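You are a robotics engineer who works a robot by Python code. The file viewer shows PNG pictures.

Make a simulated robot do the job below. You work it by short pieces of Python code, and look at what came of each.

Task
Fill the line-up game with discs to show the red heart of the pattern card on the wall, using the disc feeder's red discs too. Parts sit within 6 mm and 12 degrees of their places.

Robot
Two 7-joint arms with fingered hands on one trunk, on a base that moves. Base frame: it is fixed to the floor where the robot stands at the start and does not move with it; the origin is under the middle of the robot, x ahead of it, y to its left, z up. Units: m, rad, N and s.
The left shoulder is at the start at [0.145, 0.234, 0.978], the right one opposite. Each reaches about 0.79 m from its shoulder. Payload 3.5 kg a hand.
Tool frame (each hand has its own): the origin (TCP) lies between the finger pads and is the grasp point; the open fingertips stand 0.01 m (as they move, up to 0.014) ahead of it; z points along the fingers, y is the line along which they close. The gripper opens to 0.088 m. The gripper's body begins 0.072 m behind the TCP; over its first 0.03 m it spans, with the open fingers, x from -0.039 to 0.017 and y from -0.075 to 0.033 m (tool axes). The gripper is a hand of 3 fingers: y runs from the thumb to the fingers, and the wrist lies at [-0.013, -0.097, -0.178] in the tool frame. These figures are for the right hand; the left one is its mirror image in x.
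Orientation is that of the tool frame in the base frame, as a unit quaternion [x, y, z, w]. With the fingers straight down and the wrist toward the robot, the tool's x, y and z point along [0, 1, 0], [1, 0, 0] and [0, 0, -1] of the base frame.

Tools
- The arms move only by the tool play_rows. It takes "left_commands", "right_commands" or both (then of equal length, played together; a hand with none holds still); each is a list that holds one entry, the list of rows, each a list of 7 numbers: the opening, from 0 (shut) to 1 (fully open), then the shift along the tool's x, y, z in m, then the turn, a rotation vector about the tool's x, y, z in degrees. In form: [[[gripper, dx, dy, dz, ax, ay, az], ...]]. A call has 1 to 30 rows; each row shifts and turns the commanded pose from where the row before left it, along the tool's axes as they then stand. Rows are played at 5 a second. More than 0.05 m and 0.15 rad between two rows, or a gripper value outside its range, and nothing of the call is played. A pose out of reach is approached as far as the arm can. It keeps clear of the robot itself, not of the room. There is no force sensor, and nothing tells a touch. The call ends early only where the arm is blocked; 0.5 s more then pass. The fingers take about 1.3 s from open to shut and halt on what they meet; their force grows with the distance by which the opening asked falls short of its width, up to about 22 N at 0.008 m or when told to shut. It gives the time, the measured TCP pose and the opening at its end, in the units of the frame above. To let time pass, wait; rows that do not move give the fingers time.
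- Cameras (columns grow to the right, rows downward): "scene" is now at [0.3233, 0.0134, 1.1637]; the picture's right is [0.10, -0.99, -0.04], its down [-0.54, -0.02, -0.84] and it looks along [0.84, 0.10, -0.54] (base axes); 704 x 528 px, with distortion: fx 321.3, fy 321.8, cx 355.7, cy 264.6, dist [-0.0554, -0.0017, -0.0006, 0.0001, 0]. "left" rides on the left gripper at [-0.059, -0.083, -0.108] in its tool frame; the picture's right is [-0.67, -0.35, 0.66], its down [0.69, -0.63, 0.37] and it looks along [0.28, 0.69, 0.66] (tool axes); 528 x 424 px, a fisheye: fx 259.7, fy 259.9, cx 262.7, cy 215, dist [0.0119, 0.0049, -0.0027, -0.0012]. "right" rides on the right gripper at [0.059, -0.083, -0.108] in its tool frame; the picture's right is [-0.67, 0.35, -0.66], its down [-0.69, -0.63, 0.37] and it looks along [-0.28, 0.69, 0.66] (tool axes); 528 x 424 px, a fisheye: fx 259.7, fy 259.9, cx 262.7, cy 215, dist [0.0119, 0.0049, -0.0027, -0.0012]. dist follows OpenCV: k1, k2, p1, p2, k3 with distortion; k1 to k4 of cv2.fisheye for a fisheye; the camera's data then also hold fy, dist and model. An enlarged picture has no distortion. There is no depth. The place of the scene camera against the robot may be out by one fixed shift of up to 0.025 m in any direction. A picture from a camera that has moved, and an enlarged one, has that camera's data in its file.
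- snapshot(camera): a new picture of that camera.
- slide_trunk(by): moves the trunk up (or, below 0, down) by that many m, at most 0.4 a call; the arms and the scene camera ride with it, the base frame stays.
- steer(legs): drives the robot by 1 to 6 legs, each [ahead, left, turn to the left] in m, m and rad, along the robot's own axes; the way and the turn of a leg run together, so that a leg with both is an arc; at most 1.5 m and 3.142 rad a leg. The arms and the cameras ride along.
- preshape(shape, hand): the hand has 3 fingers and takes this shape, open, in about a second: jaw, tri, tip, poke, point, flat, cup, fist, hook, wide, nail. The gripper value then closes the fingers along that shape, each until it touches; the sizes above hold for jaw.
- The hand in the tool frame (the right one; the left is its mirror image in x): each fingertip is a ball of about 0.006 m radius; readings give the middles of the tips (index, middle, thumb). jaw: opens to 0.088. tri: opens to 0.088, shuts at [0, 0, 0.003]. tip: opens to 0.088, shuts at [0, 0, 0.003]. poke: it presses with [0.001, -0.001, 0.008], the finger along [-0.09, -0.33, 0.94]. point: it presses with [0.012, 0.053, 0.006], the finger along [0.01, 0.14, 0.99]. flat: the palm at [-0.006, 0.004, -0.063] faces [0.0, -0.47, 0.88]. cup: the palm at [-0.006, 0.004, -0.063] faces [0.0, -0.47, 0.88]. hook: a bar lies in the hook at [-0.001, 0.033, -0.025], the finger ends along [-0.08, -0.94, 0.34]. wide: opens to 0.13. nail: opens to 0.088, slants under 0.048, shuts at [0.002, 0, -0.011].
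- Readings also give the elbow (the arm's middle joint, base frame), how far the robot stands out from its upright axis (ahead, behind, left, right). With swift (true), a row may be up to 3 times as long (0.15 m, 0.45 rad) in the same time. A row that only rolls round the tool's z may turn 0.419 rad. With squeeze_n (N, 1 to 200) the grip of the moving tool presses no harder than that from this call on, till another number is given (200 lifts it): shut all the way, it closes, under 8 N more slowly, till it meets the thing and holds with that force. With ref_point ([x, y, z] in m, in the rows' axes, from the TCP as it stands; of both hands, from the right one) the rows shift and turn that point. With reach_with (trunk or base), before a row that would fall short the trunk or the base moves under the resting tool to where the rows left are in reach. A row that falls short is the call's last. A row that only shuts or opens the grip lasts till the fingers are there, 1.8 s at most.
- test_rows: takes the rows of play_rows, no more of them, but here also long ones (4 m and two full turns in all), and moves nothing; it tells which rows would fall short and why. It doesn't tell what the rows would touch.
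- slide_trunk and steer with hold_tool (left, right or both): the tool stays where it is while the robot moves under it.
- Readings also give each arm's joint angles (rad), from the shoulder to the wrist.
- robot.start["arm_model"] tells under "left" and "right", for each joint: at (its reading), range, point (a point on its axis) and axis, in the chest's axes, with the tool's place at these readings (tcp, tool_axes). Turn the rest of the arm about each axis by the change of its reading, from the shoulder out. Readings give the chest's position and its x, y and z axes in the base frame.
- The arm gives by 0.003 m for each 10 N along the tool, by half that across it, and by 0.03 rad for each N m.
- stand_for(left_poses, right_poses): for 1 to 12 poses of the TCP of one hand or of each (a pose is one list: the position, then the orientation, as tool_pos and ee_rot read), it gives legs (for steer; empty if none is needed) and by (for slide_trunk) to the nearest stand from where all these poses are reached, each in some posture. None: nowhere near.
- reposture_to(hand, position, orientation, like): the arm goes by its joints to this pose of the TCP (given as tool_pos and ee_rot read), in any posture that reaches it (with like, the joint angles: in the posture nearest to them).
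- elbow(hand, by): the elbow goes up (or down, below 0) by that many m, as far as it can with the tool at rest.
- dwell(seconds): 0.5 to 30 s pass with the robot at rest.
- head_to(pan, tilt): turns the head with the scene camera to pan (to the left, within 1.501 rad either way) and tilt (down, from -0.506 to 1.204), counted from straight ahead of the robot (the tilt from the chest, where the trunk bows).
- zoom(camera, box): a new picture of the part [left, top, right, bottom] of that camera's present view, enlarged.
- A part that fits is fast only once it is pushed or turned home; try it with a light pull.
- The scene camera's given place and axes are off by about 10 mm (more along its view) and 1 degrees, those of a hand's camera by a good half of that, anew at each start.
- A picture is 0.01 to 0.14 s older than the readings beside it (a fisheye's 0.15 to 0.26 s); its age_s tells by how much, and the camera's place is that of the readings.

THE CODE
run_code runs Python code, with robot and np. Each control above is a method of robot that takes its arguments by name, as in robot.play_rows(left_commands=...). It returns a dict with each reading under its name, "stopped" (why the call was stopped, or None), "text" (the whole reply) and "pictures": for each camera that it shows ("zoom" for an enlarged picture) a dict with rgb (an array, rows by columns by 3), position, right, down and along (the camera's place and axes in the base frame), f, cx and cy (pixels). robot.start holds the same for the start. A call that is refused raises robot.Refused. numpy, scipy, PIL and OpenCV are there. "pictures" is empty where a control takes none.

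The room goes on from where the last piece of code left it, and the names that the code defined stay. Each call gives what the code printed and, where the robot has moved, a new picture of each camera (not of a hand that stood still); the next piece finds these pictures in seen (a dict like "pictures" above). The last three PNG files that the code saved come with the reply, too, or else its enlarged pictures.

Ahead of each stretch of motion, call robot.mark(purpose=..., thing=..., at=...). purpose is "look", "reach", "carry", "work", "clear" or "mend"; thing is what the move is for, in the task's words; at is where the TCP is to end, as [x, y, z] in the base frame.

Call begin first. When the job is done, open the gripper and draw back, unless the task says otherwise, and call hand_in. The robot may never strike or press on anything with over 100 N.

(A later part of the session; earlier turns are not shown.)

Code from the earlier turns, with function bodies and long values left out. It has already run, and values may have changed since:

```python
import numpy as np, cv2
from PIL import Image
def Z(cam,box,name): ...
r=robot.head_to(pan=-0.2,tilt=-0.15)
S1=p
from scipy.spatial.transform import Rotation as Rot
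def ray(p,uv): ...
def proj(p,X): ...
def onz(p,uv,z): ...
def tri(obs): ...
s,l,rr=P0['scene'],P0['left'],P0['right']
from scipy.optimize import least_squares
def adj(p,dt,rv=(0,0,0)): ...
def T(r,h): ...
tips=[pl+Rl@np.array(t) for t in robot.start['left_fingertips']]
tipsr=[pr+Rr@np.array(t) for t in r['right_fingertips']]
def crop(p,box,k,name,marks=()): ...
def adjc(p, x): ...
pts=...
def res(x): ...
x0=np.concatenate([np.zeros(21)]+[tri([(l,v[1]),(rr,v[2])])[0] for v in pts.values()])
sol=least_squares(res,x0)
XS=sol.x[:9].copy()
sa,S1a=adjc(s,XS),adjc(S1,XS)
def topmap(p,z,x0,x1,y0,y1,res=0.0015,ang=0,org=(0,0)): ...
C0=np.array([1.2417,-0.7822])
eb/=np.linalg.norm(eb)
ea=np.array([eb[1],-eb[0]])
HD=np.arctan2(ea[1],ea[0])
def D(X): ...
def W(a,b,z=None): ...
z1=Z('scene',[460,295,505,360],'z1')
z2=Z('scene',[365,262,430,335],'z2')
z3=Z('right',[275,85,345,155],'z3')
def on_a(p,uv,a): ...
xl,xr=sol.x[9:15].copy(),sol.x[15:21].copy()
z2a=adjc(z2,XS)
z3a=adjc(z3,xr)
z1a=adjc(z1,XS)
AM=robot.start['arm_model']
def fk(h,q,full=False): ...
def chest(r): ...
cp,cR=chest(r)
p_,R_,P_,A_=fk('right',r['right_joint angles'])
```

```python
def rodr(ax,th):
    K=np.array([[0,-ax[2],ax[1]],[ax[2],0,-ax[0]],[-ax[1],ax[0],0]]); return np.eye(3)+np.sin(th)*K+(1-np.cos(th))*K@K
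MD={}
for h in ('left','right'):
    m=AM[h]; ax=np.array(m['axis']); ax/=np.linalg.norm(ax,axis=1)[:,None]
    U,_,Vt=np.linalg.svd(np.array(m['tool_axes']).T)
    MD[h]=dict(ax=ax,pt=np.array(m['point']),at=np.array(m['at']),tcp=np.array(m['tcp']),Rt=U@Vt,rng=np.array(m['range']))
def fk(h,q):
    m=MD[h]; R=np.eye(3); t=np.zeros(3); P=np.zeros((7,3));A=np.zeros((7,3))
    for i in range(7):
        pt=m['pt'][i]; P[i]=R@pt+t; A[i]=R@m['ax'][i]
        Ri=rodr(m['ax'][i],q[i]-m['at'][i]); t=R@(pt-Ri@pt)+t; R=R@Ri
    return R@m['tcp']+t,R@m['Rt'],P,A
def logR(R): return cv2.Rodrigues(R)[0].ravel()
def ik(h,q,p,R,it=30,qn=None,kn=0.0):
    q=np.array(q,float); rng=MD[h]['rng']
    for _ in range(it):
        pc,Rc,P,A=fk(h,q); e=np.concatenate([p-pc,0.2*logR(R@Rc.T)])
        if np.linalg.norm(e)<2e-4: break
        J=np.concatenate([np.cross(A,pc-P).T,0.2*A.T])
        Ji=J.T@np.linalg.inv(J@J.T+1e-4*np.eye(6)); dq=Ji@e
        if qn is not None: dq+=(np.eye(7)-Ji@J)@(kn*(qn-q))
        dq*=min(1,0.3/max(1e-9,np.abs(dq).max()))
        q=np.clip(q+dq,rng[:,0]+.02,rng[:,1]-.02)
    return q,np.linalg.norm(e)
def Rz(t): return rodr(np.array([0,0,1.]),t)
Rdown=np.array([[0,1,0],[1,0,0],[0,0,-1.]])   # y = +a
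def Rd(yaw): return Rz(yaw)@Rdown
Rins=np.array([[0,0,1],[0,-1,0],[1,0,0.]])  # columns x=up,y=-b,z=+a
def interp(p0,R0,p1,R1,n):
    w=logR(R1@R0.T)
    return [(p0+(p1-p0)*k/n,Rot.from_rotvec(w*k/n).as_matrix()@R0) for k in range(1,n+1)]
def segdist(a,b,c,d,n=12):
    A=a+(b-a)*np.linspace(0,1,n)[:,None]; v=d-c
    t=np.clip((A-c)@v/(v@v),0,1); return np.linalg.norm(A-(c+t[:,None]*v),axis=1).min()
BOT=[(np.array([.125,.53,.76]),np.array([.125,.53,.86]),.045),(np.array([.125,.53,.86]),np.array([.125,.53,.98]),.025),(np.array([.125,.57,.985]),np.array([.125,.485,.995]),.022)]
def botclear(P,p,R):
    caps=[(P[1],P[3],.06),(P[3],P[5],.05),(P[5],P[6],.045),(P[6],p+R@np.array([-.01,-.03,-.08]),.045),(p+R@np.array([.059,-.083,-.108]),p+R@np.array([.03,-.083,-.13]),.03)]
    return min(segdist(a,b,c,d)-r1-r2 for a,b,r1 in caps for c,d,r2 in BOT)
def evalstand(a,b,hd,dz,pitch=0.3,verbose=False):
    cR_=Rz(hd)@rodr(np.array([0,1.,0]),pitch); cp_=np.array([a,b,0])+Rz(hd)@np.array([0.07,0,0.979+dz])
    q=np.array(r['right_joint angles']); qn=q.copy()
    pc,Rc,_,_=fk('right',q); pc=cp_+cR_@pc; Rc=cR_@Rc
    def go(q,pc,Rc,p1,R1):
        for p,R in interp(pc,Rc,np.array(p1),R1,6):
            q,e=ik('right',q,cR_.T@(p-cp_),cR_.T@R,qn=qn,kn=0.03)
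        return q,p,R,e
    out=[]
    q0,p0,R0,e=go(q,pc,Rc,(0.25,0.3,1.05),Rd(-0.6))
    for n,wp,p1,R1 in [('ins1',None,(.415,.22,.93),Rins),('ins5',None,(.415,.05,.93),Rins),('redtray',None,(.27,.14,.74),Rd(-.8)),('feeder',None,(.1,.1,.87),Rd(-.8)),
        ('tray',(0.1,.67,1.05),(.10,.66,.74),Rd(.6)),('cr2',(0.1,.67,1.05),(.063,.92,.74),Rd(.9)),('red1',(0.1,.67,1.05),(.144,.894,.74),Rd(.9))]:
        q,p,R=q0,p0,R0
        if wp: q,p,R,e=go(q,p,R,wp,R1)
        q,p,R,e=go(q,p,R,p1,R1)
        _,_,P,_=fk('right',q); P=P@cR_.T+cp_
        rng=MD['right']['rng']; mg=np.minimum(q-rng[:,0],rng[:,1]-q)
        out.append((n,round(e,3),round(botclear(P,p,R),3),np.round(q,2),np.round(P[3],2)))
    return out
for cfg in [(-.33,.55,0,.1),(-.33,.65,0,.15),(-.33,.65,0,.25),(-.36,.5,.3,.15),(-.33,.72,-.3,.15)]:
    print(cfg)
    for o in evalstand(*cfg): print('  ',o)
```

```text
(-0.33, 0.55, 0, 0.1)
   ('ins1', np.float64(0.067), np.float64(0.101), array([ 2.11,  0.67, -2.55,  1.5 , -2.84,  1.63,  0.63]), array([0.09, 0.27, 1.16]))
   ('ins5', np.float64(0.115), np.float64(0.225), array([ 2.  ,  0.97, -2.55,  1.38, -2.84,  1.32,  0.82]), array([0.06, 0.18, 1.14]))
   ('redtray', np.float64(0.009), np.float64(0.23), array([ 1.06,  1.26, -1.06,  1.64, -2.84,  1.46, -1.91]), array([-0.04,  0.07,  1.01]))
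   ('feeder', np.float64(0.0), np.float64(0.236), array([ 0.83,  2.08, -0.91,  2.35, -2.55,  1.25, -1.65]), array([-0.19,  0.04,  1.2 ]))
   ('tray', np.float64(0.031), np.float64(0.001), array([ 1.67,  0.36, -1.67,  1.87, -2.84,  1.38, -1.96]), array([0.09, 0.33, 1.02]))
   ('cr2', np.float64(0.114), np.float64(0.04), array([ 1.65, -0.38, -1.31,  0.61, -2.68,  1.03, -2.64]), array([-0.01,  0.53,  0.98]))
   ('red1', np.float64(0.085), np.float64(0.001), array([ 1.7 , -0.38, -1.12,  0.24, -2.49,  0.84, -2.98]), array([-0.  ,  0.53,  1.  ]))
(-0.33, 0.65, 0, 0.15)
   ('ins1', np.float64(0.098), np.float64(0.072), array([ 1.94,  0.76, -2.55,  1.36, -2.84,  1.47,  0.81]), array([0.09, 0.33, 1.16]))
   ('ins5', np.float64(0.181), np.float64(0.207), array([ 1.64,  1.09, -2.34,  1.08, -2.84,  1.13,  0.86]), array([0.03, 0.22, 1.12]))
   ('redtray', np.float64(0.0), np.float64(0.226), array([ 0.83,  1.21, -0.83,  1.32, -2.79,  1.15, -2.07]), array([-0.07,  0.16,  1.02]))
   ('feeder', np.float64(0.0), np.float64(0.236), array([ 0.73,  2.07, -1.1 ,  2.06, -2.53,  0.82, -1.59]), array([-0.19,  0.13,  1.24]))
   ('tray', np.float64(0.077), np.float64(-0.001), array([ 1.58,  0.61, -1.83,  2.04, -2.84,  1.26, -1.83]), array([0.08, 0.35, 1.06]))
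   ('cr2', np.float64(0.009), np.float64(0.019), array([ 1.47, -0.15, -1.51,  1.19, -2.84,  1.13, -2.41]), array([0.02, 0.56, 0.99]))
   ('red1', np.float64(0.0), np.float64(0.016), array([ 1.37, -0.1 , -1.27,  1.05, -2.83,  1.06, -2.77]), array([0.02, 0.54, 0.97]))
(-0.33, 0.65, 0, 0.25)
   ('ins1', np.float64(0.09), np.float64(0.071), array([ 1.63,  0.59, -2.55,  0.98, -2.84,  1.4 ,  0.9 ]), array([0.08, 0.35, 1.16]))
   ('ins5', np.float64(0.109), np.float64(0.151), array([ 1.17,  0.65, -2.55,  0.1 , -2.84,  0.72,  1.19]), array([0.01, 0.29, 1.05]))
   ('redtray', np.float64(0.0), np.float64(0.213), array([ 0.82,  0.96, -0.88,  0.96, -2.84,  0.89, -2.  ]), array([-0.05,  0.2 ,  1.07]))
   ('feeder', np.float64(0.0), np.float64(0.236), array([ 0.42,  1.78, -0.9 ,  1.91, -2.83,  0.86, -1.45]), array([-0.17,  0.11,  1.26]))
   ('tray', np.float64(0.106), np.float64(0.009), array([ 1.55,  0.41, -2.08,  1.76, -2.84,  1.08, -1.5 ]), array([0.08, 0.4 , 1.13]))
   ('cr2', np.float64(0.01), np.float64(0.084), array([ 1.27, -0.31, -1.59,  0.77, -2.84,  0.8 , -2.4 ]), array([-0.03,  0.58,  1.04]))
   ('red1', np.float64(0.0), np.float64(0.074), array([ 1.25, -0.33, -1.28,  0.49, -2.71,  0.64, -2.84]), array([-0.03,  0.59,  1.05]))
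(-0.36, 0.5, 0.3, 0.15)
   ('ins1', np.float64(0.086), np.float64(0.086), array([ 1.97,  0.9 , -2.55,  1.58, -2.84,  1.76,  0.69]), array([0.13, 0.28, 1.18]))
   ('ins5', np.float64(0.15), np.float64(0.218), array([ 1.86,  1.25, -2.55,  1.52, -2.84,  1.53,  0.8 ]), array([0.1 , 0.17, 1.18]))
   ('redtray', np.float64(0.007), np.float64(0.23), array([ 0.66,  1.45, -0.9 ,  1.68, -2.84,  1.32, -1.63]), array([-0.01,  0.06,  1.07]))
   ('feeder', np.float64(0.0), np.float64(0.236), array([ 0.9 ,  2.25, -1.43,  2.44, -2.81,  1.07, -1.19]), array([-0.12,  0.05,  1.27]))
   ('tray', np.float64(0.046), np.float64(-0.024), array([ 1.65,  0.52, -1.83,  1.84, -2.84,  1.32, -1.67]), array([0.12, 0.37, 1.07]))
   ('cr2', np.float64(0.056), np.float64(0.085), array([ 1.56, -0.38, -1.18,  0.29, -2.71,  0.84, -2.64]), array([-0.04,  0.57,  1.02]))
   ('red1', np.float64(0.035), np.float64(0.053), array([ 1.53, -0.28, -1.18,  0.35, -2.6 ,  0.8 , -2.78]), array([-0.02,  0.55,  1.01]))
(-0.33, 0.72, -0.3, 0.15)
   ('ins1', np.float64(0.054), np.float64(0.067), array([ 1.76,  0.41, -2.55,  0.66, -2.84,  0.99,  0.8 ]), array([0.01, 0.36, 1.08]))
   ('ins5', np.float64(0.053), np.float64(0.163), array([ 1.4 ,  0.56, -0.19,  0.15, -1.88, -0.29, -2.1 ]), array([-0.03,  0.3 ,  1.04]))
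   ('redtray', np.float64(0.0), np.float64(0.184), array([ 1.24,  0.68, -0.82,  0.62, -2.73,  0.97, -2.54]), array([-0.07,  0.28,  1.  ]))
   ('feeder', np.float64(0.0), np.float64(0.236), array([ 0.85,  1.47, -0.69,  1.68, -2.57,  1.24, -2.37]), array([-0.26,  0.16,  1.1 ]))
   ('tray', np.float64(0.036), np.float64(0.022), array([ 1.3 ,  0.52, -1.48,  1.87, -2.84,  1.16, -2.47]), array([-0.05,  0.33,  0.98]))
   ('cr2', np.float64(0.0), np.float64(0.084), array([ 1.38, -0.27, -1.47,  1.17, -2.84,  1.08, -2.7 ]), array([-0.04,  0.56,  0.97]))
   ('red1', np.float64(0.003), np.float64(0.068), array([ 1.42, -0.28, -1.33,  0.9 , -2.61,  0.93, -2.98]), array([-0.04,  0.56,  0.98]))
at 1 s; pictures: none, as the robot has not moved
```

```python
rs=np.random.RandomState(0)
def chestpose(a,b,hd,dz,pitch=0.3):
    return np.array([a,b,0])+Rz(hd)@np.array([0.07,0,0.979+dz]),Rz(hd)@rodr(np.array([0,1.,0]),pitch)
def allsol(h,cfg,p,R,n=60):
    cp_,cR_=chestpose(*cfg); rng=MD[h]['rng']; out=[]
    for _ in range(n):
        q=rs.uniform(rng[:,0],rng[:,1]); q[:4]=[rs.uniform(0,2.2),rs.uniform(0,1.7),rs.uniform(-1.5,1),1.6]
        q,e=ik(h,q,cR_.T@(np.array(p)-cp_),cR_.T@R,it=40)
        if e<1e-3:
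            P=fk(h,q)[2]@cR_.T+cp_; out.append((q,P[3],botclear(P,np.array(p),R)))
    out.sort(key=lambda o:(np.sign(o[0][5]),o[1][2]))
    return out
cfg=(-.33,.65,0,.15)
for n,p,R in [('ins1',(.415,.22,.93),Rins),('ins5',(.415,.05,.93),Rins),('redtray',(.27,.14,.74),Rd(-.8)),('tray',(.10,.66,.74),Rd(.6)),('red1',(.144,.894,.74),Rd(.6))]:
    print(n); o=allsol('right',cfg,p,R,50)
    for q,e,c in o[::max(1,len(o)//12)]: print('  ',np.round(q,2),np.round(e,2),round(c,3))
```

```text
ins1
   [ 0.76  0.33  0.2   1.31 -0.81 -0.74  2.92] [-0.05  0.34  0.88] 0.113
   [ 0.76  0.38  0.13  1.31 -0.77 -0.79  2.98] [-0.05  0.33  0.88] 0.117
   [ 1.07 -0.12  1.04  1.33 -0.71 -0.14  1.72] [-0.    0.47  0.91] 0.033
   [ 0.77  0.64 -0.23  1.31 -0.52 -1.04 -2.98] [-0.05  0.27  0.91] 0.129
   [ 1.14 -0.16  1.18  1.33 -0.07 -0.1   0.95] [0.   0.49 0.92] 0.027
   [ 1.19 -0.17  1.26  1.33  0.42 -0.11  0.41] [0.01 0.49 0.93] 0.024
   [ 1.35 -0.2   1.54  1.33  1.1  -0.25 -0.4 ] [0.03 0.51 0.96] -0.006
   [ 1.05  1.02 -1.01  1.32 -0.04 -1.39 -2.41] [-0.01  0.21  1.01] 0.136
   [ 1.5   1.08 -1.8   1.33  0.33 -1.52 -1.98] [0.03 0.23 1.1 ] 0.131
   [ 1.78  0.95 -2.33  1.32  0.57 -1.52 -1.69] [0.06 0.27 1.14] 0.12
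   [ 1.02 -0.09  0.94  1.32  2.14  0.19 -1.22] [-0.01  0.46  0.9 ] 0.04
   [ 1.13 -0.15  1.15  1.33  2.84  0.1  -2.03] [0.   0.48 0.92] 0.028
   [ 1.25 -0.19  1.37  1.33 -2.36  0.15  2.98] [0.02 0.5  0.94] 0.012
   [ 1.02  1.   -0.94  1.32  2.29  1.37 -0.09] [-0.02  0.21  1.  ] 0.136
ins5
   [ 0.95  0.47  0.73  0.86 -0.87 -0.11  2.41] [-0.01  0.3   0.93] 0.152
   [ 0.98  0.43  0.83  0.86 -0.54 -0.08  1.97] [0.   0.31 0.93] 0.143
   [ 1.01  0.4   0.93  0.87  0.16 -0.06  1.16] [0.01 0.32 0.93] 0.132
   [ 1.03  0.39  0.97  0.87  0.51 -0.07  0.76] [0.01 0.32 0.93] 0.127
   [ 1.12  0.34  1.22  0.87  1.09 -0.18 -0.01] [0.03 0.34 0.94] 0.1
   [ 0.83  0.81 -0.07  0.85 -0.82 -0.5  -2.88] [-0.04  0.23  0.96] 0.212
   [ 0.91  1.   -0.59  0.86 -0.56 -0.69 -2.53] [-0.03  0.2   1.  ] 0.227
   [ 1.52  1.11 -2.15  0.87  0.09 -0.98 -1.73] [0.02 0.22 1.1 ] 0.21
   [ 0.88  0.58  0.45  0.86  1.99  0.25 -0.33] [-0.02  0.27  0.93] 0.179
   [ 0.86  0.61  0.37  0.86  1.99  0.29 -0.26] [-0.02  0.27  0.93] 0.185
   [ 0.83  0.73  0.1   0.85  2.02  0.43 -0.08] [-0.03  0.24  0.94] 0.204
   [ 0.83  0.82 -0.1   0.85  2.08  0.51  0.03] [-0.04  0.23  0.96] 0.213
   [ 0.93  1.03 -0.68  0.86  2.26  0.72  0.3 ] [-0.03  0.2   1.  ] 0.228
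   [ 1.11  1.14 -1.19  0.87  2.4   0.85  0.5 ] [-0.02  0.19  1.04] 0.228
   [ 1.33  1.16 -1.7   0.87  2.55  0.93  0.7 ] [0.   0.2  1.07] 0.221
redtray
   [ 0.76  0.28  0.69  1.32  0.17 -1.43  0.7 ] [-0.05  0.34  0.87] 0.155
   [ 0.68  0.4   0.49  1.32  0.32 -1.47  0.87] [-0.07  0.31  0.87] 0.187
   [ 0.65  0.48  0.37  1.31  0.41 -1.47  0.98] [-0.08  0.28  0.88] 0.198
   [ 0.93  0.12  1.03  1.33 -0.07 -1.33  0.4 ] [-0.02  0.39  0.89] 0.096
   [ 1.    0.08  1.14  1.33 -0.15 -1.28  0.3 ] [-0.01  0.41  0.9 ] 0.08
   [ 1.11  0.04  1.32  1.33 -0.26 -1.2   0.15] [0.01 0.42 0.91] 0.059
   [ 0.6   0.87 -0.15  1.31  0.74 -1.39  1.37] [-0.09  0.2   0.94] 0.221
   [ 1.49  0.07  1.95  1.33 -0.6  -0.87 -0.36] [0.07 0.45 1.  ] -0.014
   [0.78 0.25 0.73 1.32 2.46 1.42 2.98] [-0.05  0.35  0.87] 0.146
   [0.78 0.25 0.73 1.32 2.46 1.42 2.98] [-0.05  0.35  0.87] 0.146
   [0.78 0.25 0.73 1.32 2.46 1.42 2.98] [-0.05  0.35  0.87] 0.146
   [ 0.64  0.51  0.33  1.31  2.73  1.47 -2.98] [-0.08  0.28  0.88] 0.2
   [ 0.61  0.63  0.18  1.31  2.84  1.46 -2.85] [-0.09  0.25  0.9 ] 0.21
   [ 0.61  0.63  0.18  1.31  2.84  1.46 -2.85] [-0.09  0.25  0.9 ] 0.21
   [ 0.78  1.17 -0.73  1.32 -2.84  1.18 -2.13] [-0.08  0.16  1.01] 0.226
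   [ 0.82  1.2  -0.81  1.32 -2.8   1.15 -2.08] [-0.07  0.16  1.02] 0.226
   [ 1.61  1.25 -2.16  1.33 -2.41  0.68 -1.4 ] [0.   0.19 1.13] 0.215
tray
   [ 0.32 -0.04 -0.52  1.99  0.45 -1.65  0.49] [-0.2   0.44  0.82] 0.019
   [ 0.23 -0.21 -0.42  1.99  0.37 -1.63  0.28] [-0.22  0.49  0.83] 0.019
   [ 0.53  0.26 -0.75  2.    0.6  -1.64  0.88] [-0.13  0.37  0.83] 0.019
   [ 0.17 -0.35 -0.35  1.98  0.3  -1.6   0.11] [-0.24  0.52  0.84] 0.019
   [ 0.15 -0.38 -0.34  1.98  0.28 -1.59  0.07] [-0.24  0.53  0.84] 0.019
   [ 0.62  0.36 -0.84  2.01  0.64 -1.61  1.01] [-0.1   0.35  0.85] 0.019
   [ 0.78  0.48 -1.01  2.02  0.68 -1.56  1.22] [-0.05  0.32  0.88] 0.019
   [ 1.05  0.61 -1.29  2.02  0.72 -1.46  1.5 ] [0.01 0.31 0.94] 0.019
   [ 1.74  0.55 -2.02  2.02  0.64 -1.15  2.19] [0.1  0.38 1.1 ] -0.009
   [ 1.83  0.5  -2.1   2.02  0.62 -1.11  2.3 ] [0.1  0.4  1.12] -0.006
   [ 0.31 -0.05 -0.52  1.99  2.6   1.65  2.63] [-0.2   0.44  0.82] 0.019
   [ 0.25 -0.17 -0.44  1.99  2.55  1.64  2.49] [-0.22  0.48  0.82] 0.019
   [ 0.49  0.22 -0.71  2.    2.73  1.64  2.98] [-0.14  0.38  0.83] 0.019
   [ 0.15 -0.38 -0.34  1.98  2.48  1.59  2.27] [-0.24  0.53  0.84] 0.019
red1
   [ 0.98 -0.38 -0.72  1.01  0.26 -1.33  0.92] [-0.07  0.58  0.91] 0.099
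   [ 1.04 -0.33 -0.82  1.02  0.36 -1.34  1.01] [-0.05  0.57  0.92] 0.083
   [ 1.07 -0.31 -0.86  1.02  0.4  -1.34  1.04] [-0.04  0.57  0.92] 0.078
   [ 1.09 -0.29 -0.89  1.02  0.42 -1.34  1.07] [-0.04  0.56  0.92] 0.074
   [ 1.17 -0.24 -1.02  1.02  0.54 -1.32  1.17] [-0.02  0.56  0.93] 0.06
   [ 1.26 -0.19 -1.14  1.03  0.65 -1.3   1.27] [-0.    0.55  0.95] 0.045
   [ 1.28 -0.19 -1.17  1.03  0.67 -1.29  1.29] [0.   0.55 0.95] 0.042
   [ 1.45 -0.14 -1.39  1.03  0.84 -1.2   1.45] [0.03 0.55 0.99] 0.018
   [ 1.49 -0.13 -1.46  1.03  0.88 -1.17  1.48] [0.03 0.56 1.  ] 0.013
   [ 1.51 -0.13 -1.48  1.03  0.9  -1.16  1.5 ] [0.03 0.56 1.  ] 0.012
   [ 1.52 -0.13 -1.49  1.03  0.91 -1.16  1.5 ] [0.03 0.56 1.  ] 0.012
   [ 1.65 -0.13 -1.67  1.03  1.02 -1.05  1.61] [0.04 0.57 1.03] 0.013
   [ 1.11 -0.28 -0.92  1.02  2.84  1.33 -2.8 ] [-0.04  0.56  0.92] 0.07
   [ 1.11 -0.28 -0.92  1.02  2.84  1.33 -2.8 ] [-0.04  0.56  0.92] 0.07
   [ 1.11 -0.28 -0.92  1.02  2.84  1.33 -2.8 ] [-0.04  0.56  0.92] 0.07
   [ 1.11 -0.28 -0.92  1.02  2.84  1.33 -2.8 ] [-0.04  0.56  0.92] 0.07
   [ 1.11 -0.28 -0.92  1.02  2.84  1.33 -2.8 ] [-0.04  0.56  0.92] 0.07
   [ 1.53 -0.13 -1.51  1.03 -2.84  1.14 -2.25] [0.03 0.56 1.  ] 0.011
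   [ 1.53 -0.13 -1.51  1.03 -2.84  1.14 -2.25] [0.03 0.56 1.  ] 0.011
   [ 1.53 -0.13 -1.51  1.03 -2.84  1.14 -2.25] [0.03 0.56 1.  ] 0.011
   [ 1.55 -0.13 -1.54  1.03 -2.82  1.13 -2.22] [0.04 0.56 1.01] 0.01
   [ 1.78 -0.15 -1.83  1.03 -2.52  0.94 -1.95] [0.04 0.58 1.06] 0.029
   [ 1.85 -0.17 -1.93  1.03 -2.43  0.87 -1.87] [0.04 0.59 1.07] 0.042
at 1 s; pictures: none, as the robot has not moved
```

```python
RW=Rz(HD)
def pose(pd,Rd_): return list(map(float,W(*pd)))+list(map(float,Rot.from_matrix(RW@Rd_).as_quat()))
RinsB=np.array([[0,0,1],[0,1,0],[-1,0,0.]])
picks=[pose((.27,.14,.74),Rd(-.8)),pose((.10,.66,.74),Rd(.6)),pose((.144,.894,.74),Rd(.6)),pose((.063,.92,.74),Rd(.6))]
for nm,Ri in (('A',Rins),('B',RinsB)):
    try:
        o=robot.stand_for(right_poses=picks+[pose((.415,.22,.93),Ri),pose((.415,.05,.93),Ri)])
        print(nm,o['text'],{k:v for k,v in o.items() if k not in('text','pictures')})
    except Exception as e: print(nm,e)
```

```text
A legs: [[0.6, -0.525, 0.0], [0.0, 0.0, 1.047]]
by: 0.0 {'stopped': None, 'legs': [[0.6, -0.525, 0.0], [0.0, 0.0, 1.047]], 'by': 0.0}
B legs: [[0.675, -0.525, 0.0], [0.0, 0.0, 1.047]]
by: 0.0 {'stopped': None, 'legs': [[0.675, -0.525, 0.0], [0.0, 0.0, 1.047]], 'by': 0.0}
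at 1 s; pictures: scene
```

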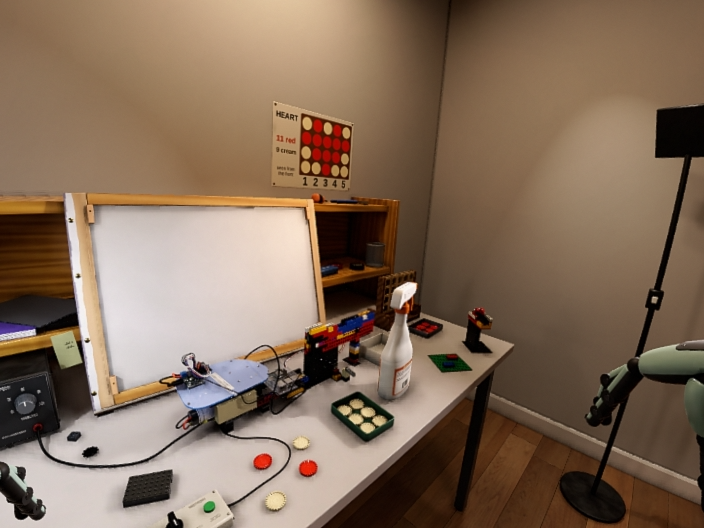

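```python
for a in (0.45,0.55,0.65,0.75):
    try:
        o=robot.stand_for(right_poses=[pose((a,.75,1.0),Rins)],left_poses=[pose((a,1.1,1.0),RinsB)])
        lg=o.get('legs'); print(a,o['text'].replace('\n',' '), D(lg[0][:2]) if lg else None)
    except Exception as e: print(a,e)
def family(h,cfg,p,R,q0,n=14):
    # sweep of the elbow's freedom on the branch of q0
    cp_,cR_=chestpose(*cfg); pp,RR=cR_.T@(np.array(p)-cp_),cR_.T@R
    q,e=ik(h,q0,pp,RR,it=60); out=[]
    if e>1e-3: return out
    rng=MD[h]['rng']
    for sg in (1,-1):
        qq=q.copy(); prev=None
        for k in range(n):
            pc,Rc,P,A=fk(h,qq); Pw=P@cR_.T+cp_
            out.append((qq.copy(),Pw[3],botclear(Pw,np.array(p),R),np.minimum(qq-rng[:,0],rng[:,1]-qq).min()))
            J=np.concatenate([np.cross(A,pc-P).T,A.T]); nv=np.linalg.svd(J)[2][-1]
            if prev is None: nv*=sg
            elif nv@prev<0: nv=-nv
            prev=nv; q2,e=ik(h,qq+0.25*nv,pp,RR)
            if e>1e-3 or np.linalg.norm(q2-qq)<0.05: break
            qq=q2
    out.sort(key=lambda o:o[1][2]); return out
qp=np.array([0.8,0.5,-0.6,1.5,0.5,-1.4,0.8])
for cfg in [(-.30,.55,.3,.1),(-.28,.58,0,.1)]:
    print(cfg)
    for n,p,R,q0 in [('B1',(.415,.22,.93),RinsB,[.9,.8,-.5,1.2,.5,-1.2,0]),('B5',(.415,.05,.93),RinsB,[.9,.8,-.5,1.,.5,-1.2,0]),('A1',(.415,.22,.93),Rins,[.76,.3,.2,1.3,-.8,-.7,2.8]),('A5',(.415,.05,.93),Rins,[.9,.4,.7,.9,-.8,-.3,2.4]),('redtray',(.27,.14,.74),Rd(.8),qp),('tray',(.10,.66,.74),Rd(1.),qp),('red1',(.144,.894,.74),Rd(1.),qp)]:
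        o=family('right',cfg,p,R,q0); print(n)
        for q,e,c,mg in o[::max(1,len(o)//5)]: print('  ',np.round(q,2),np.round(e,2),round(c,3),round(mg,2))
```

```text
0.45 legs: [[0.375, 0.15, 0.0]] by: 0.0 [-0.1538  1.2635]
0.55 legs: [[0.45, 0.075, 0.0], [0.0, 0.0, 0.262]] by: 0.0 [-0.1372  1.1588]
0.65 legs: [[0.6, -0.075, 0.0], [0.0, 0.0, 0.524]] by: 0.0 [-0.1039  0.9493]
0.75 legs: None by: None None
(-0.3, 0.55, 0.3, 0.1)
B1
   [ 0.62  0.4   1.04  1.64 -2.27  1.59  0.1 ] [0.03 0.28 0.82] 0.164 0.59
   [ 0.31  0.68  0.68  1.62 -1.69  1.03  0.31] [-0.03  0.18  0.84] 0.203 0.89
   [ 0.06  1.08  0.34  1.61 -0.79  0.54  0.06] [-0.05  0.09  0.93] 0.214 0.91
   [-0.02  1.31  0.17  1.6  -0.02  0.46 -0.49] [-0.04  0.07  0.99] 0.216 0.91
   [-0.02  1.64 -0.18  1.6   0.83  0.68 -1.2 ] [-0.01  0.07  1.08] 0.216 0.91
   [ 0.64  1.83 -1.05  1.64  1.06  0.93 -1.42] [0.02 0.09 1.13] 0.203 0.73
B5
   [ 0.62  0.86  1.2   0.92 -2.17  1.81 -0.33] [0.05 0.17 0.9 ] 0.187 0.69
   [ 0.83  0.81  1.5   0.92 -2.72  2.11 -0.53] [0.09 0.2  0.91] 0.168 0.15
   [ 0.2   1.19  0.43  0.9  -0.84  1.25 -0.37] [-0.01  0.09  0.96] 0.211 0.86
   [ 0.12  1.45 -0.08  0.89 -0.09  1.21 -0.67] [-0.01  0.08  1.02] 0.213 0.85
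   [ 0.48  1.68 -0.98  0.91  0.5   1.4  -0.99] [0.02 0.09 1.08] 0.206 0.88
   [ 1.15  1.69 -1.96  0.92  0.75  1.59 -1.15] [0.05 0.11 1.1 ] 0.196 0.6
A1
   [ 0.53  0.15  0.54  1.89 -0.59 -0.91  2.48] [-0.02  0.34  0.78] 0.106 0.52
   [ 0.48  0.26  0.44  1.89 -0.55 -1.02  2.63] [-0.02  0.31  0.79] 0.122 0.37
   [ 0.74 -0.11  0.86  1.91 -0.57 -0.61  1.98] [0.   0.43 0.8 ] 0.047 0.29
   [ 0.39  0.54  0.22  1.89 -0.4  -1.29  2.98] [-0.02  0.23  0.81] 0.144 0.02
   [ 1.03 -0.27  1.25  1.92 -0.2  -0.41  1.25] [0.03 0.5  0.85] -0.01 0.13
   [ 1.23 -0.3   1.49  1.92  0.2  -0.39  0.7 ] [0.05 0.53 0.88] -0.032 0.1
A5
   [ 0.57  0.34  0.97  1.65 -0.07 -0.59  1.89] [0.01 0.28 0.8 ] 0.165 0.74
   [ 0.43  0.47  0.79  1.65 -0.21 -0.66  2.29] [-0.01  0.24  0.81] 0.189 0.71
   [ 0.79  0.22  1.23  1.66  0.21 -0.57  1.3 ] [0.05 0.34 0.82] 0.096 0.62
   [ 0.3   0.63  0.61  1.64 -0.27 -0.77  2.68] [-0.03  0.19  0.83] 0.203 0.32
   [ 1.05  0.17  1.52  1.67  0.5  -0.63  0.74] [0.1  0.39 0.86] 0.037 0.57
   [ 1.25  0.18  1.76  1.66  0.65 -0.74  0.4 ] [0.13 0.41 0.9 ] 0.019 0.58
   [ 1.58  0.32  2.14  1.66  0.78 -0.96 -0.06] [0.18 0.42 0.99] -0.006 0.42
redtray
   [ 0.58  0.45  1.18  1.51  1.6  -2.51 -0.31] [0.02 0.25 0.82] 0.174 0.35
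   [ 0.36  0.58  0.94  1.5   1.69 -2.17 -0.35] [-0.02  0.2   0.83] 0.199 0.69
   [ 0.86  0.38  1.49  1.51  1.44 -2.84 -0.35] [0.08 0.31 0.84] 0.124 0.02
   [ 0.01  0.96  0.51  1.48  1.9  -1.48 -0.49] [-0.07  0.1   0.91] 0.215 0.96
   [-0.16  1.3   0.22  1.47  2.17 -1.02 -0.69] [-0.07  0.07  1.  ] 0.218 0.69
   [-0.21  1.5   0.03  1.47  2.44 -0.8  -0.9 ] [-0.05  0.06  1.05] 0.219 0.43
   [-0.14  1.7  -0.27  1.47  2.84 -0.64 -1.22] [-0.02  0.07  1.09] 0.218 0.02
tray
   [ 0.31 -0.07 -0.45  2.19  0.67 -1.93  0.45] [-0.11  0.4   0.77] -0.004 0.33
   [ 0.18 -0.35 -0.33  2.18  0.5  -1.91  0.12] [-0.17  0.46  0.79] -0.004 0.05
   [ 0.67  0.47 -0.81  2.21  0.86 -1.75  1.05] [0.04 0.3  0.82] -0.014 0.31
   [ 1.2   0.77 -1.34  2.22  0.85 -1.44  1.52] [0.15 0.3  0.94] -0.025 0.29
   [ 1.76  0.73 -1.92  2.22  0.7  -1.16  2.  ] [0.19 0.37 1.07] -0.062 0.29
   [ 2.2   0.44 -2.37  2.2   0.43 -0.96  2.63] [0.16 0.48 1.17] -0.036 0.2
red1
   [ 0.96 -0.38 -0.41  1.18  0.34 -1.47  0.54] [-0.02  0.55  0.86] 0.043 0.02
   [ 1.14 -0.14 -0.76  1.2   0.65 -1.44  0.85] [0.05 0.53 0.88] -0.024 0.26
   [ 1.32  0.01 -1.05  1.2   0.86 -1.33  1.06] [0.09 0.52 0.92] -0.051 0.41
   [ 1.66  0.11 -1.52  1.21  1.1  -1.04  1.33] [0.13 0.53 1.  ] -0.07 0.51
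   [ 2.    0.04 -1.99  1.21  1.26 -0.67  1.55] [0.11 0.57 1.08] 0.01 0.45
   [ 2.29 -0.17 -2.43  1.19  1.35 -0.26  1.8 ] [0.05 0.62 1.13] 0.073 0.13
(-0.28, 0.58, 0, 0.1)
B1
   [ 0.78  0.35  0.66  1.48 -2.2   1.43  0.12] [0.01 0.25 0.83] 0.196 0.66
   [ 0.6   0.8   0.13  1.47 -1.42  0.81  0.27] [-0.04  0.14  0.88] 0.243 1.04
   [ 0.65  1.16 -0.32  1.48 -0.48  0.49 -0.15] [-0.05  0.09  0.96] 0.249 1.04
   [ 0.8   1.34 -0.69  1.49  0.23  0.49 -0.69] [-0.04  0.07  1.01] 0.246 1.03
   [ 1.28  1.48 -1.43  1.5   0.85  0.71 -1.2 ] [-0.01  0.08  1.08] 0.241 1.01
   [ 1.9   1.38 -2.35  1.49  1.16  1.08 -1.46] [0.03 0.11 1.14] 0.237 0.22
B5
   [ 0.96  0.78  0.79  0.72 -2.1   1.71 -0.38] [0.03 0.15 0.93] 0.22 0.69
   [ 0.89  0.87  0.52  0.72 -1.73  1.55 -0.33] [0.02 0.14 0.94] 0.23 0.68
   [ 0.83  1.08 -0.05  0.71 -0.99  1.32 -0.39] [-0.01  0.1   0.96] 0.241 0.68
   [ 0.93  1.27 -0.7   0.72 -0.29  1.24 -0.59] [-0.01  0.09  1.01] 0.243 0.69
   [ 1.13  1.35 -1.24  0.73  0.14  1.29 -0.77] [0.   0.09 1.04] 0.24 0.69
   [ 1.46  1.34 -2.01  0.73  0.61  1.46 -0.99] [0.02 0.1  1.07] 0.236 0.56
A1
   [ 0.68  0.14  0.19  1.71 -0.66 -0.94  2.64] [-0.03  0.32  0.8 ] 0.118 0.36
   [ 0.71  0.03  0.3   1.71 -0.72 -0.83  2.5 ] [-0.02  0.35  0.8 ] 0.103 0.43
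   [ 0.67  0.26  0.08  1.71 -0.59 -1.06  2.77] [-0.03  0.29  0.81] 0.131 0.23
   [ 0.66  0.38 -0.02  1.71 -0.51 -1.17  2.91] [-0.02  0.25  0.81] 0.141 0.09
   [ 0.86 -0.25  0.66  1.72 -0.76 -0.51  2.03] [-0.01  0.43  0.82] 0.05 0.15
   [ 0.99 -0.37  0.88  1.73 -0.63 -0.37  1.68] [0.   0.47 0.85] 0.024 0.03
A5
   [ 0.76  0.28  0.63  1.5  -0.27 -0.54  2.05] [-0.    0.27  0.82] 0.184 0.68
   [ 0.81  0.21  0.73  1.5  -0.2  -0.51  1.85] [0.01 0.29 0.82] 0.162 0.61
   [ 0.91  0.11  0.92  1.51 -0.02 -0.46  1.45] [0.03 0.32 0.83] 0.122 0.51
   [ 0.6   0.64  0.2   1.49 -0.36 -0.78  2.8 ] [-0.04  0.18  0.85] 0.236 0.2
   [ 0.59  0.75  0.08  1.49 -0.33 -0.86  2.97] [-0.05  0.15  0.87] 0.242 0.03
   [ 1.33 -0.05  1.54  1.52  0.59 -0.56  0.33] [0.09 0.4  0.91] 0.042 0.36
   [ 1.62  0.01  1.97  1.51  0.78 -0.75 -0.13] [0.13 0.4  0.98] -0.001 0.41
redtray
   [ 0.75  0.41  0.8   1.37  1.47 -2.3  -0.41] [-0.01  0.23  0.84] 0.209 0.56
   [ 0.94  0.26  1.1   1.38  1.26 -2.51 -0.5 ] [0.04 0.28 0.85] 0.162 0.35
   [ 1.12  0.19  1.37  1.39  0.97 -2.56 -0.69] [0.07 0.31 0.88] 0.122 0.3
   [ 0.51  1.15 -0.19  1.36  2.   -1.26 -0.56] [-0.07  0.08  0.95] 0.251 0.86
   [ 0.69  1.39 -0.67  1.37  2.29 -0.94 -0.76] [-0.06  0.06  1.01] 0.248 0.58
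   [ 1.12  1.52 -1.37  1.39  2.67 -0.71 -1.07] [-0.03  0.07  1.07] 0.242 0.19
tray
   [ 0.47 -0.04 -0.69  2.04  0.75 -1.88  0.49] [-0.11  0.38  0.77] -0.004 0.36
   [ 0.22 -0.38 -0.53  2.03  0.53 -1.9   0.07] [-0.18  0.47  0.79] -0.004 0.02
   [ 0.95  0.38 -1.09  2.06  0.92 -1.6   1.03] [0.04 0.29 0.85] -0.011 0.45
   [ 1.52  0.52 -1.6   2.07  0.86 -1.21  1.5 ] [0.13 0.3  0.99] -0.021 0.44
   [ 2.03  0.38 -2.06  2.06  0.63 -0.89  2.06] [0.15 0.39 1.12] -0.042 0.45
red1
   [ 1.29 -0.38 -0.94  0.92  0.73 -1.25  0.74] [0.02 0.53 0.91] 0.011 0.02
   [ 1.39 -0.33 -1.09  0.93  0.86 -1.19  0.84] [0.04 0.53 0.93] 0.0 0.07
   [ 1.61 -0.26 -1.39  0.94  1.09 -1.02  0.99] [0.07 0.53 0.97] -0.026 0.14
   [ 1.84 -0.25 -1.69  0.94  1.31 -0.81  1.11] [0.07 0.54 1.02] -0.021 0.15
   [ 2.06 -0.3  -1.98  0.93  1.54 -0.57  1.17] [0.06 0.56 1.07] 0.014 0.1
at 1 s; pictures: scene
```

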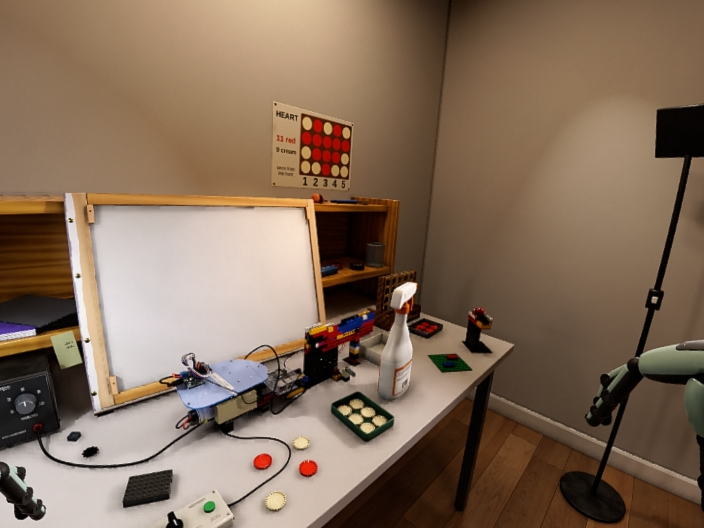

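```python
import time, os
print(os.cpu_count())
def best(cfg,p,Rs,q0s,need=0.15):
    bst=None
    for i,R in enumerate(Rs):
        for q0 in q0s:
            for q,e,c,mg in family('right',cfg,p,R,q0,n=8):
                if np.sign(q[5])!=np.sign(q0[5]) or abs(q[5])<0.4 or q[3]<0.45 or mg<need: continue
                if e[0]>-0.08 and e[2]<0.86: continue
                if bst is None or c>bst[0]: bst=(round(c,3),i,np.round(q,2),np.round(e,2))
    return bst
yaws=[-.8,0,.8,1.5]
t=time.time()
for cfg in [(-.3,.62,0.0,.2),(-.3,.62,0.3,.2),(-.25,.62,0.0,.25),(-.25,.58,0.3,.25),(-.38,.58,0.3,.1),(-.33,.52,0.5,.2)]:
    print(cfg)
    for n,p,Rs,q0 in [('B1',(.415,.22,.93),[RinsB],[[.9,1.3,-1.5,1.2,.5,-1.2,0],[.9,1.3,-1.,1.2,0,1.2,-.6]]),('B5',(.415,.05,.93),[RinsB],[[.9,.8,-.5,1.,.5,-1.2,0],[.9,1.3,-1.,1.,0,1.2,-.6]]),
        ('A1',(.415,.22,.93),[Rins],[[.76,.3,.2,1.3,-.8,-.7,2.8]]),('A5',(.415,.05,.93),[Rins],[[.9,.4,.7,.9,-.8,-.3,2.4]]),
        ("A'1",(.415,.22,.93),[Rins],[[1,1,-.9,1.3,2.3,1.3,0]]),("A'5",(.415,.05,.93),[Rins],[[.9,1,-.7,.9,2.3,.7,.3]]),
        ('tray',(.14,.66,.74),[Rd(y) for y in yaws],[qp]),('red1',(.144,.894,.74),[Rd(y) for y in yaws],[qp]),('cr2',(.063,.92,.74),[Rd(y) for y in yaws],[qp])]:
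        print('  ',n,best(cfg,p,Rs,[np.array(x,float) for x in q0]))
print(time.time()-t)
```

```text
2
(-0.3, 0.62, 0.0, 0.2)
   B1 (np.float64(0.257), 0, array([ 0.95,  1.16, -1.03,  1.02,  0.28,  0.89, -0.96]), array([-0.02,  0.15,  1.08]))
   B5 None
   A1 None
   A5 None
   A'1 (np.float64(0.14), 0, array([ 0.93,  0.93, -0.97,  1.37,  2.15,  1.5 , -0.07]), array([0.  , 0.19, 1.03]))
   A'5 (np.float64(0.25), 0, array([ 0.96,  1.11, -1.1 ,  1.02,  2.28,  1.02,  0.45]), array([-0.01,  0.16,  1.06]))
   tray (np.float64(0.055), 0, array([ 0.7 , -0.14, -0.87,  1.38,  0.49, -2.43,  2.67]), array([-0.07,  0.47,  0.9 ]))
   red1 None
   cr2 None
(-0.3, 0.62, 0.3, 0.2)
   B1 (np.float64(0.217), 0, array([ 0.17,  1.32, -0.3 ,  1.16, -2.43, -0.94,  2.67]), array([-0.01,  0.16,  1.08]))
   B5 None
   A1 (np.float64(0.097), 0, array([ 0.41,  0.23,  0.6 ,  1.6 , -0.87, -0.6 ,  2.82]), array([-0.04,  0.37,  0.88]))
   A5 None
   A'1 (np.float64(0.14), 0, array([ 0.57,  1.35, -0.88,  1.61,  2.22,  1.68,  0.1 ]), array([0.05, 0.19, 1.09]))
   A'5 (np.float64(0.212), 0, array([ 0.22,  1.29, -0.39,  1.18,  2.21,  1.  ,  0.49]), array([-0.01,  0.16,  1.07]))
   tray (np.float64(0.055), 0, array([ 0.33, -0.21, -0.46,  1.7 , -0.05, -2.25,  2.28]), array([-0.13,  0.51,  0.88]))
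   red1 (np.float64(0.068), 2, array([ 0.71, -0.21, -0.58,  1.28,  0.19, -1.29,  0.72]), array([-0.04,  0.56,  0.91]))
   cr2 (np.float64(0.081), 2, array([ 0.69, -0.23, -0.85,  1.31,  0.16, -1.39,  1.03]), array([-0.05,  0.56,  0.91]))
(-0.25, 0.62, 0.0, 0.25)
   B1 (np.float64(0.256), 0, array([ 0.94,  1.22, -1.31,  1.12,  0.59,  1.04, -1.3 ]), array([0.02, 0.13, 1.13]))
   B5 None
   A1 None
   A5 None
   A'1 (np.float64(0.141), 0, array([ 1.15,  1.02, -1.57,  1.44,  2.21,  1.8 ,  0.18]), array([0.08, 0.19, 1.12]))
   A'5 (np.float64(0.248), 0, array([ 0.92,  1.15, -1.3 ,  1.1 ,  2.21,  1.2 ,  0.58]), array([0.02, 0.15, 1.11]))
   tray (np.float64(0.055), 0, array([ 0.57, -0.14, -0.97,  1.34,  0.35, -2.29,  2.69]), array([-0.06,  0.46,  0.94]))
   red1 None
   cr2 None
(-0.25, 0.58, 0.3, 0.25)
   B1 (np.float64(0.235), 0, array([ 0.07,  1.33, -0.44,  1.36,  0.53,  0.94, -1.34]), array([0.02, 0.11, 1.13]))
   B5 None
   A1 None
   A5 None
   A'1 (np.float64(0.144), 0, array([ 0.77,  1.31, -1.33,  1.68,  2.1 ,  2.04,  0.13]), array([0.12, 0.17, 1.13]))
   A'5 (np.float64(0.231), 0, array([ 0.11,  1.22, -0.43,  1.35,  2.07,  1.24,  0.45]), array([0.02, 0.12, 1.1 ]))
   tray (np.float64(0.055), 0, array([ 0.33, -0.21, -0.64,  1.48, -0.  , -2.23,  2.55]), array([-0.08,  0.47,  0.93]))
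   red1 (np.float64(0.041), 2, array([ 1.6 , -0.15, -2.05,  0.98,  0.89, -0.86,  1.96]), array([0.12, 0.6 , 1.11]))
   cr2 (np.float64(0.043), 3, array([ 1.59, -0.18, -2.04,  0.98,  0.9 , -0.41,  1.16]), array([0.11, 0.61, 1.1 ]))
(-0.38, 0.58, 0.3, 0.1)
   B1 (np.float64(0.252), 0, array([ 0.45,  1.33, -0.19,  1.14, -0.18,  0.71, -0.45]), array([-0.05,  0.14,  0.99]))
   B5 None
   A1 None
   A5 (np.float64(0.221), 0, array([ 0.57,  0.76,  0.56,  1.18, -0.45, -0.56,  2.72]), array([-0.04,  0.22,  0.87]))
   A'1 (np.float64(0.143), 0, array([ 0.6 ,  1.06, -0.27,  1.51,  2.25,  1.42, -0.42]), array([-0.02,  0.19,  0.93]))
   A'5 (np.float64(0.249), 0, array([ 0.45,  1.26, -0.19,  1.17,  2.45,  0.9 ,  0.  ]), array([-0.04,  0.14,  0.97]))
   tray (np.float64(0.055), 0, array([ 0.74, -0.2 , -0.33,  1.61,  0.4 , -2.71,  2.5 ]), array([-0.11,  0.51,  0.81]))
   red1 (np.float64(0.083), 1, array([ 1.37, -0.24, -0.75,  0.77,  0.52, -1.77,  1.92]), array([-0.03,  0.61,  0.93]))
   cr2 (np.float64(0.074), 3, array([ 1.09, -0.22, -0.47,  1.12,  0.86, -1.45,  0.07]), array([-0.05,  0.57,  0.87]))
(-0.33, 0.52, 0.5, 0.2)
   B1 (np.float64(0.248), 0, array([-0.16,  1.36, -0.11,  1.39,  0.63,  0.8 , -1.26]), array([0.  , 0.09, 1.1 ]))
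   B5 None
   A1 (np.float64(0.093), 0, array([ 0.48,  0.05,  0.84,  1.68, -1.03, -0.57,  2.74]), array([-0.04,  0.38,  0.88]))
   A5 (np.float64(0.193), 0, array([ 0.26,  0.45,  0.89,  1.4 , -0.77, -0.43,  2.85]), array([-0.03,  0.24,  0.9 ]))
   A'1 (np.float64(0.144), 0, array([ 0.63,  1.44, -1.07,  1.68,  2.27,  1.98,  0.07]), array([0.1 , 0.16, 1.11]))
   A'5 (np.float64(0.244), 0, array([-0.09,  1.19, -0.03,  1.38,  2.19,  1.19,  0.24]), array([-0.01,  0.1 ,  1.06]))
   tray (np.float64(0.055), 0, array([ 0.54, -0.21, -0.33,  1.49,  0.11, -2.38,  2.53]), array([-0.09,  0.48,  0.89]))
   red1 (np.float64(0.058), 2, array([ 0.96, -0.21, -0.4 ,  0.95,  0.13, -1.16,  0.82]), array([-0.02,  0.55,  0.95]))
   cr2 (np.float64(0.058), 2, array([ 1.02, -0.19, -0.8 ,  0.96,  0.27, -1.28,  1.22]), array([-0.02,  0.56,  0.95]))
1.869703769683838
at 1 s; pictures: none, as the robot has not moved
```

```python
ra=adjc(rr,xr); la=adjc(l,xl)
for z in (0.0,0.1,0.2,0.3):
    print(z,'R',onz(ra,(31,353),z),onz(ra,(0,320),z),onz(ra,(18,377),z),'L',onz(la,(479,383),z),onz(la,(527,337),z),onz(la,(495,402),z))
z1=Z('right',[0,290,110,400],'z1')
z2=Z('left',[428,310,528,410],'z2')
z3=Z('scene',[420,330,660,528],'z3')
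```

```text
0.0 R [ 0.2122 -0.1915  0.    ] [ 0.2232 -0.023   0.    ] [ 0.0949 -0.1993  0.    ] L [0.2001 0.1832 0.    ] [ 0.2104 -0.0438  0.    ] [0.0962 0.1709 0.    ]
0.1 R [ 0.2297 -0.1957  0.1   ] [ 0.2397 -0.0421  0.1   ] [ 0.1227 -0.2029  0.1   ] L [0.223  0.1784 0.1   ] [ 0.2322 -0.0269  0.1   ] [0.1289 0.1674 0.1   ]
0.2 R [ 0.2472 -0.2     0.2   ] [ 0.2563 -0.0612  0.2   ] [ 0.1506 -0.2064  0.2   ] L [0.2458 0.1737 0.2   ] [ 0.2541 -0.0099  0.2   ] [0.1617 0.1638 0.2   ]
0.3 R [ 0.2647 -0.2043  0.3   ] [ 0.2728 -0.0803  0.3   ] [ 0.1784 -0.21    0.3   ] L [0.2686 0.169  0.3   ] [0.276 0.007 0.3  ] [0.1945 0.1603 0.3   ]
at 1 s; pictures: z1.png, z2.png, z3.png
```

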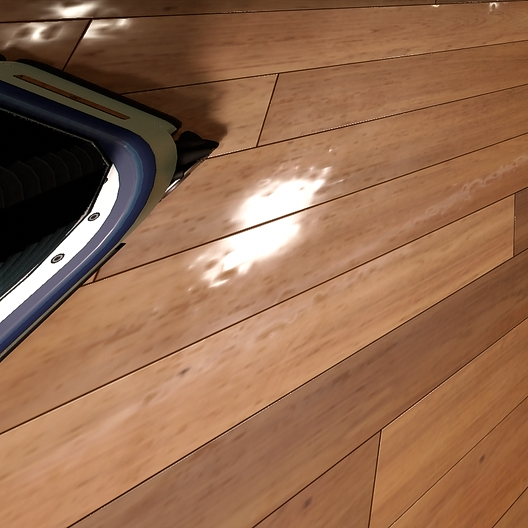

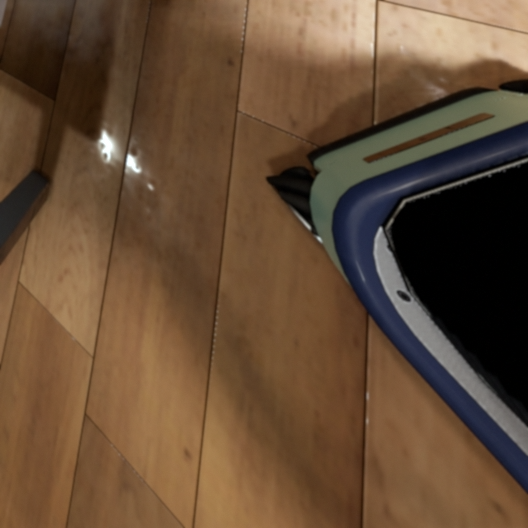

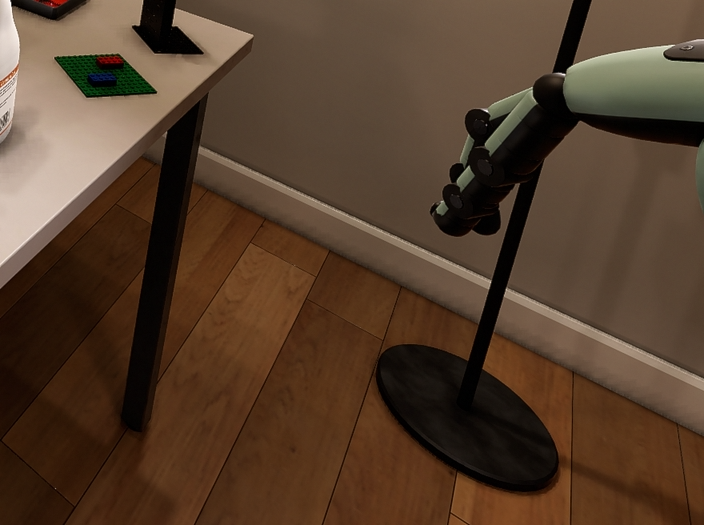

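```python
robot.mark(purpose="reach", thing="discs and line-up game", at=[0.4918,-0.2964,1.23])
r=robot.slide_trunk(by=0.2)
print(r['text'])
```

```text
clock: 4.2
left_tool_pos: [0.527, 0.1961, 1.1377]
left_ee_rot: [0.706, 0.708, -0.001, -0.003]
left_opening: 0.0878
left_shape: jaw
left_fingertips: [[-0.0053, 0.0492, 0.0021], [0.0085, 0.0502, 0.0028], [0.0003, -0.0504, 0.0013]]
left_joint angles: [1.55, 1.208, -1.075, 1.918, 1.754, -1.695, 1.599]
left_elbow: [0.2684, 0.4437, 1.2683]
right_tool_pos: [0.4944, -0.2959, 1.2275]
right_ee_rot: [0.707, 0.707, -0.002, -0.003]
right_opening: 0.0877
right_shape: jaw
right_fingertips: [[0.005, 0.0489, 0.0019], [-0.0089, 0.0492, 0.0025], [-0.0003, -0.0503, 0.0005]]
right_joint angles: [1.587, 1.499, -0.93, 1.874, -2.183, 1.763, -2.904]
right_elbow: [0.1948, -0.4915, 1.3048]
trunk travel left (down, up): [-0.275, 0.18]
robot x, y, heading: [0.0034, -0.0005, 0.002]
stands out: [0.591, 0.26, 0.507, 0.556]
chest position: [0.001, 0.0005, 1.1998]
chest axes: [[0.9959, 0.0001, -0.0903], [0.0, 1.0, 0.0003], [0.0903, -0.0003, 0.9959]]
head pan, tilt: [-0.199, -0.148]
at 4 s; pictures: scene, right, left
```

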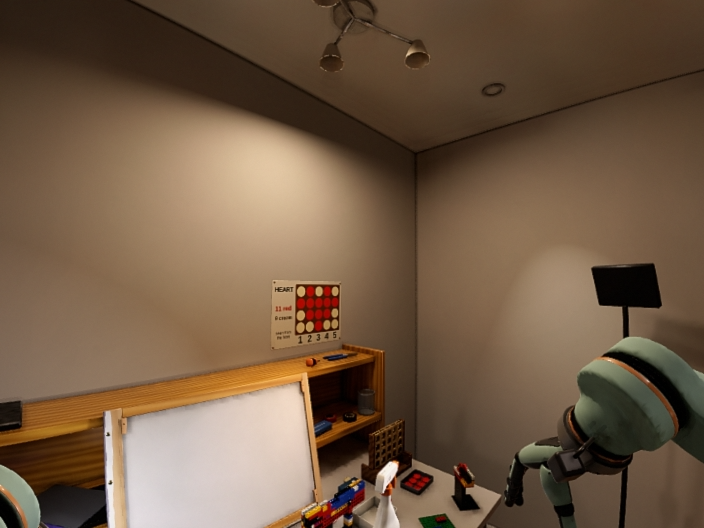

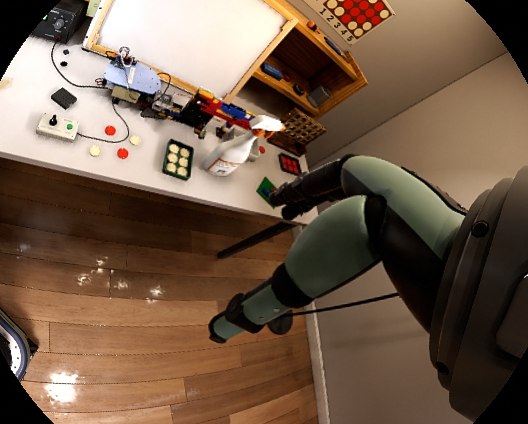

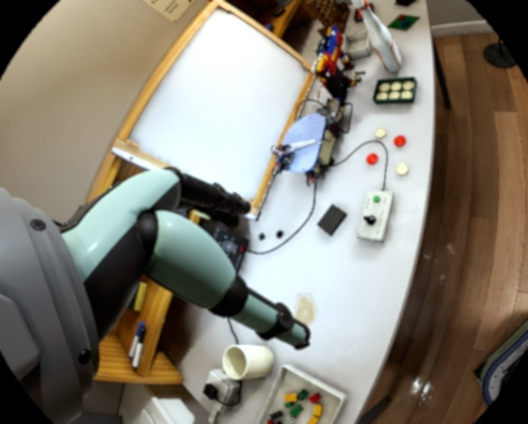

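```python
r_up=r
S2=seen['scene']; R2=seen['right']; L2=seen['left']
z1=Z('right',[195,95,325,225],'z1')
z2=Z('scene',[345,410,495,522],'z2')
z3=Z('left',[290,0,430,130],'z3')
S2a=adjc(S2,XS)
print(S2['position'])
print('wb bottom',D(onz(sa,(246,272),0.73)))
print('wb top R',D(tri([(sa,(427,56)),(S1a,(313,199)),(S2a,(306,373))])[0]),'top L',D(tri([(sa,(207,69)),(S1a,(82,193)),(S2a,(120,409))])[0]))
print('shelf top R',D(tri([(sa,(530,53)),(S1a,(399,200)),(S2a,(384,352))])[0]))
```

```text
[ 0.1696 -0.0252  1.4892]
wb bottom [0.4713 1.0924 0.73  ]
wb top R [0.5099 0.5    1.1798] top L [0.557  1.0572 1.1783]
shelf top R [0.519  0.0368 1.1869]
at 4 s; pictures: z1.png, z2.png, z3.png
```

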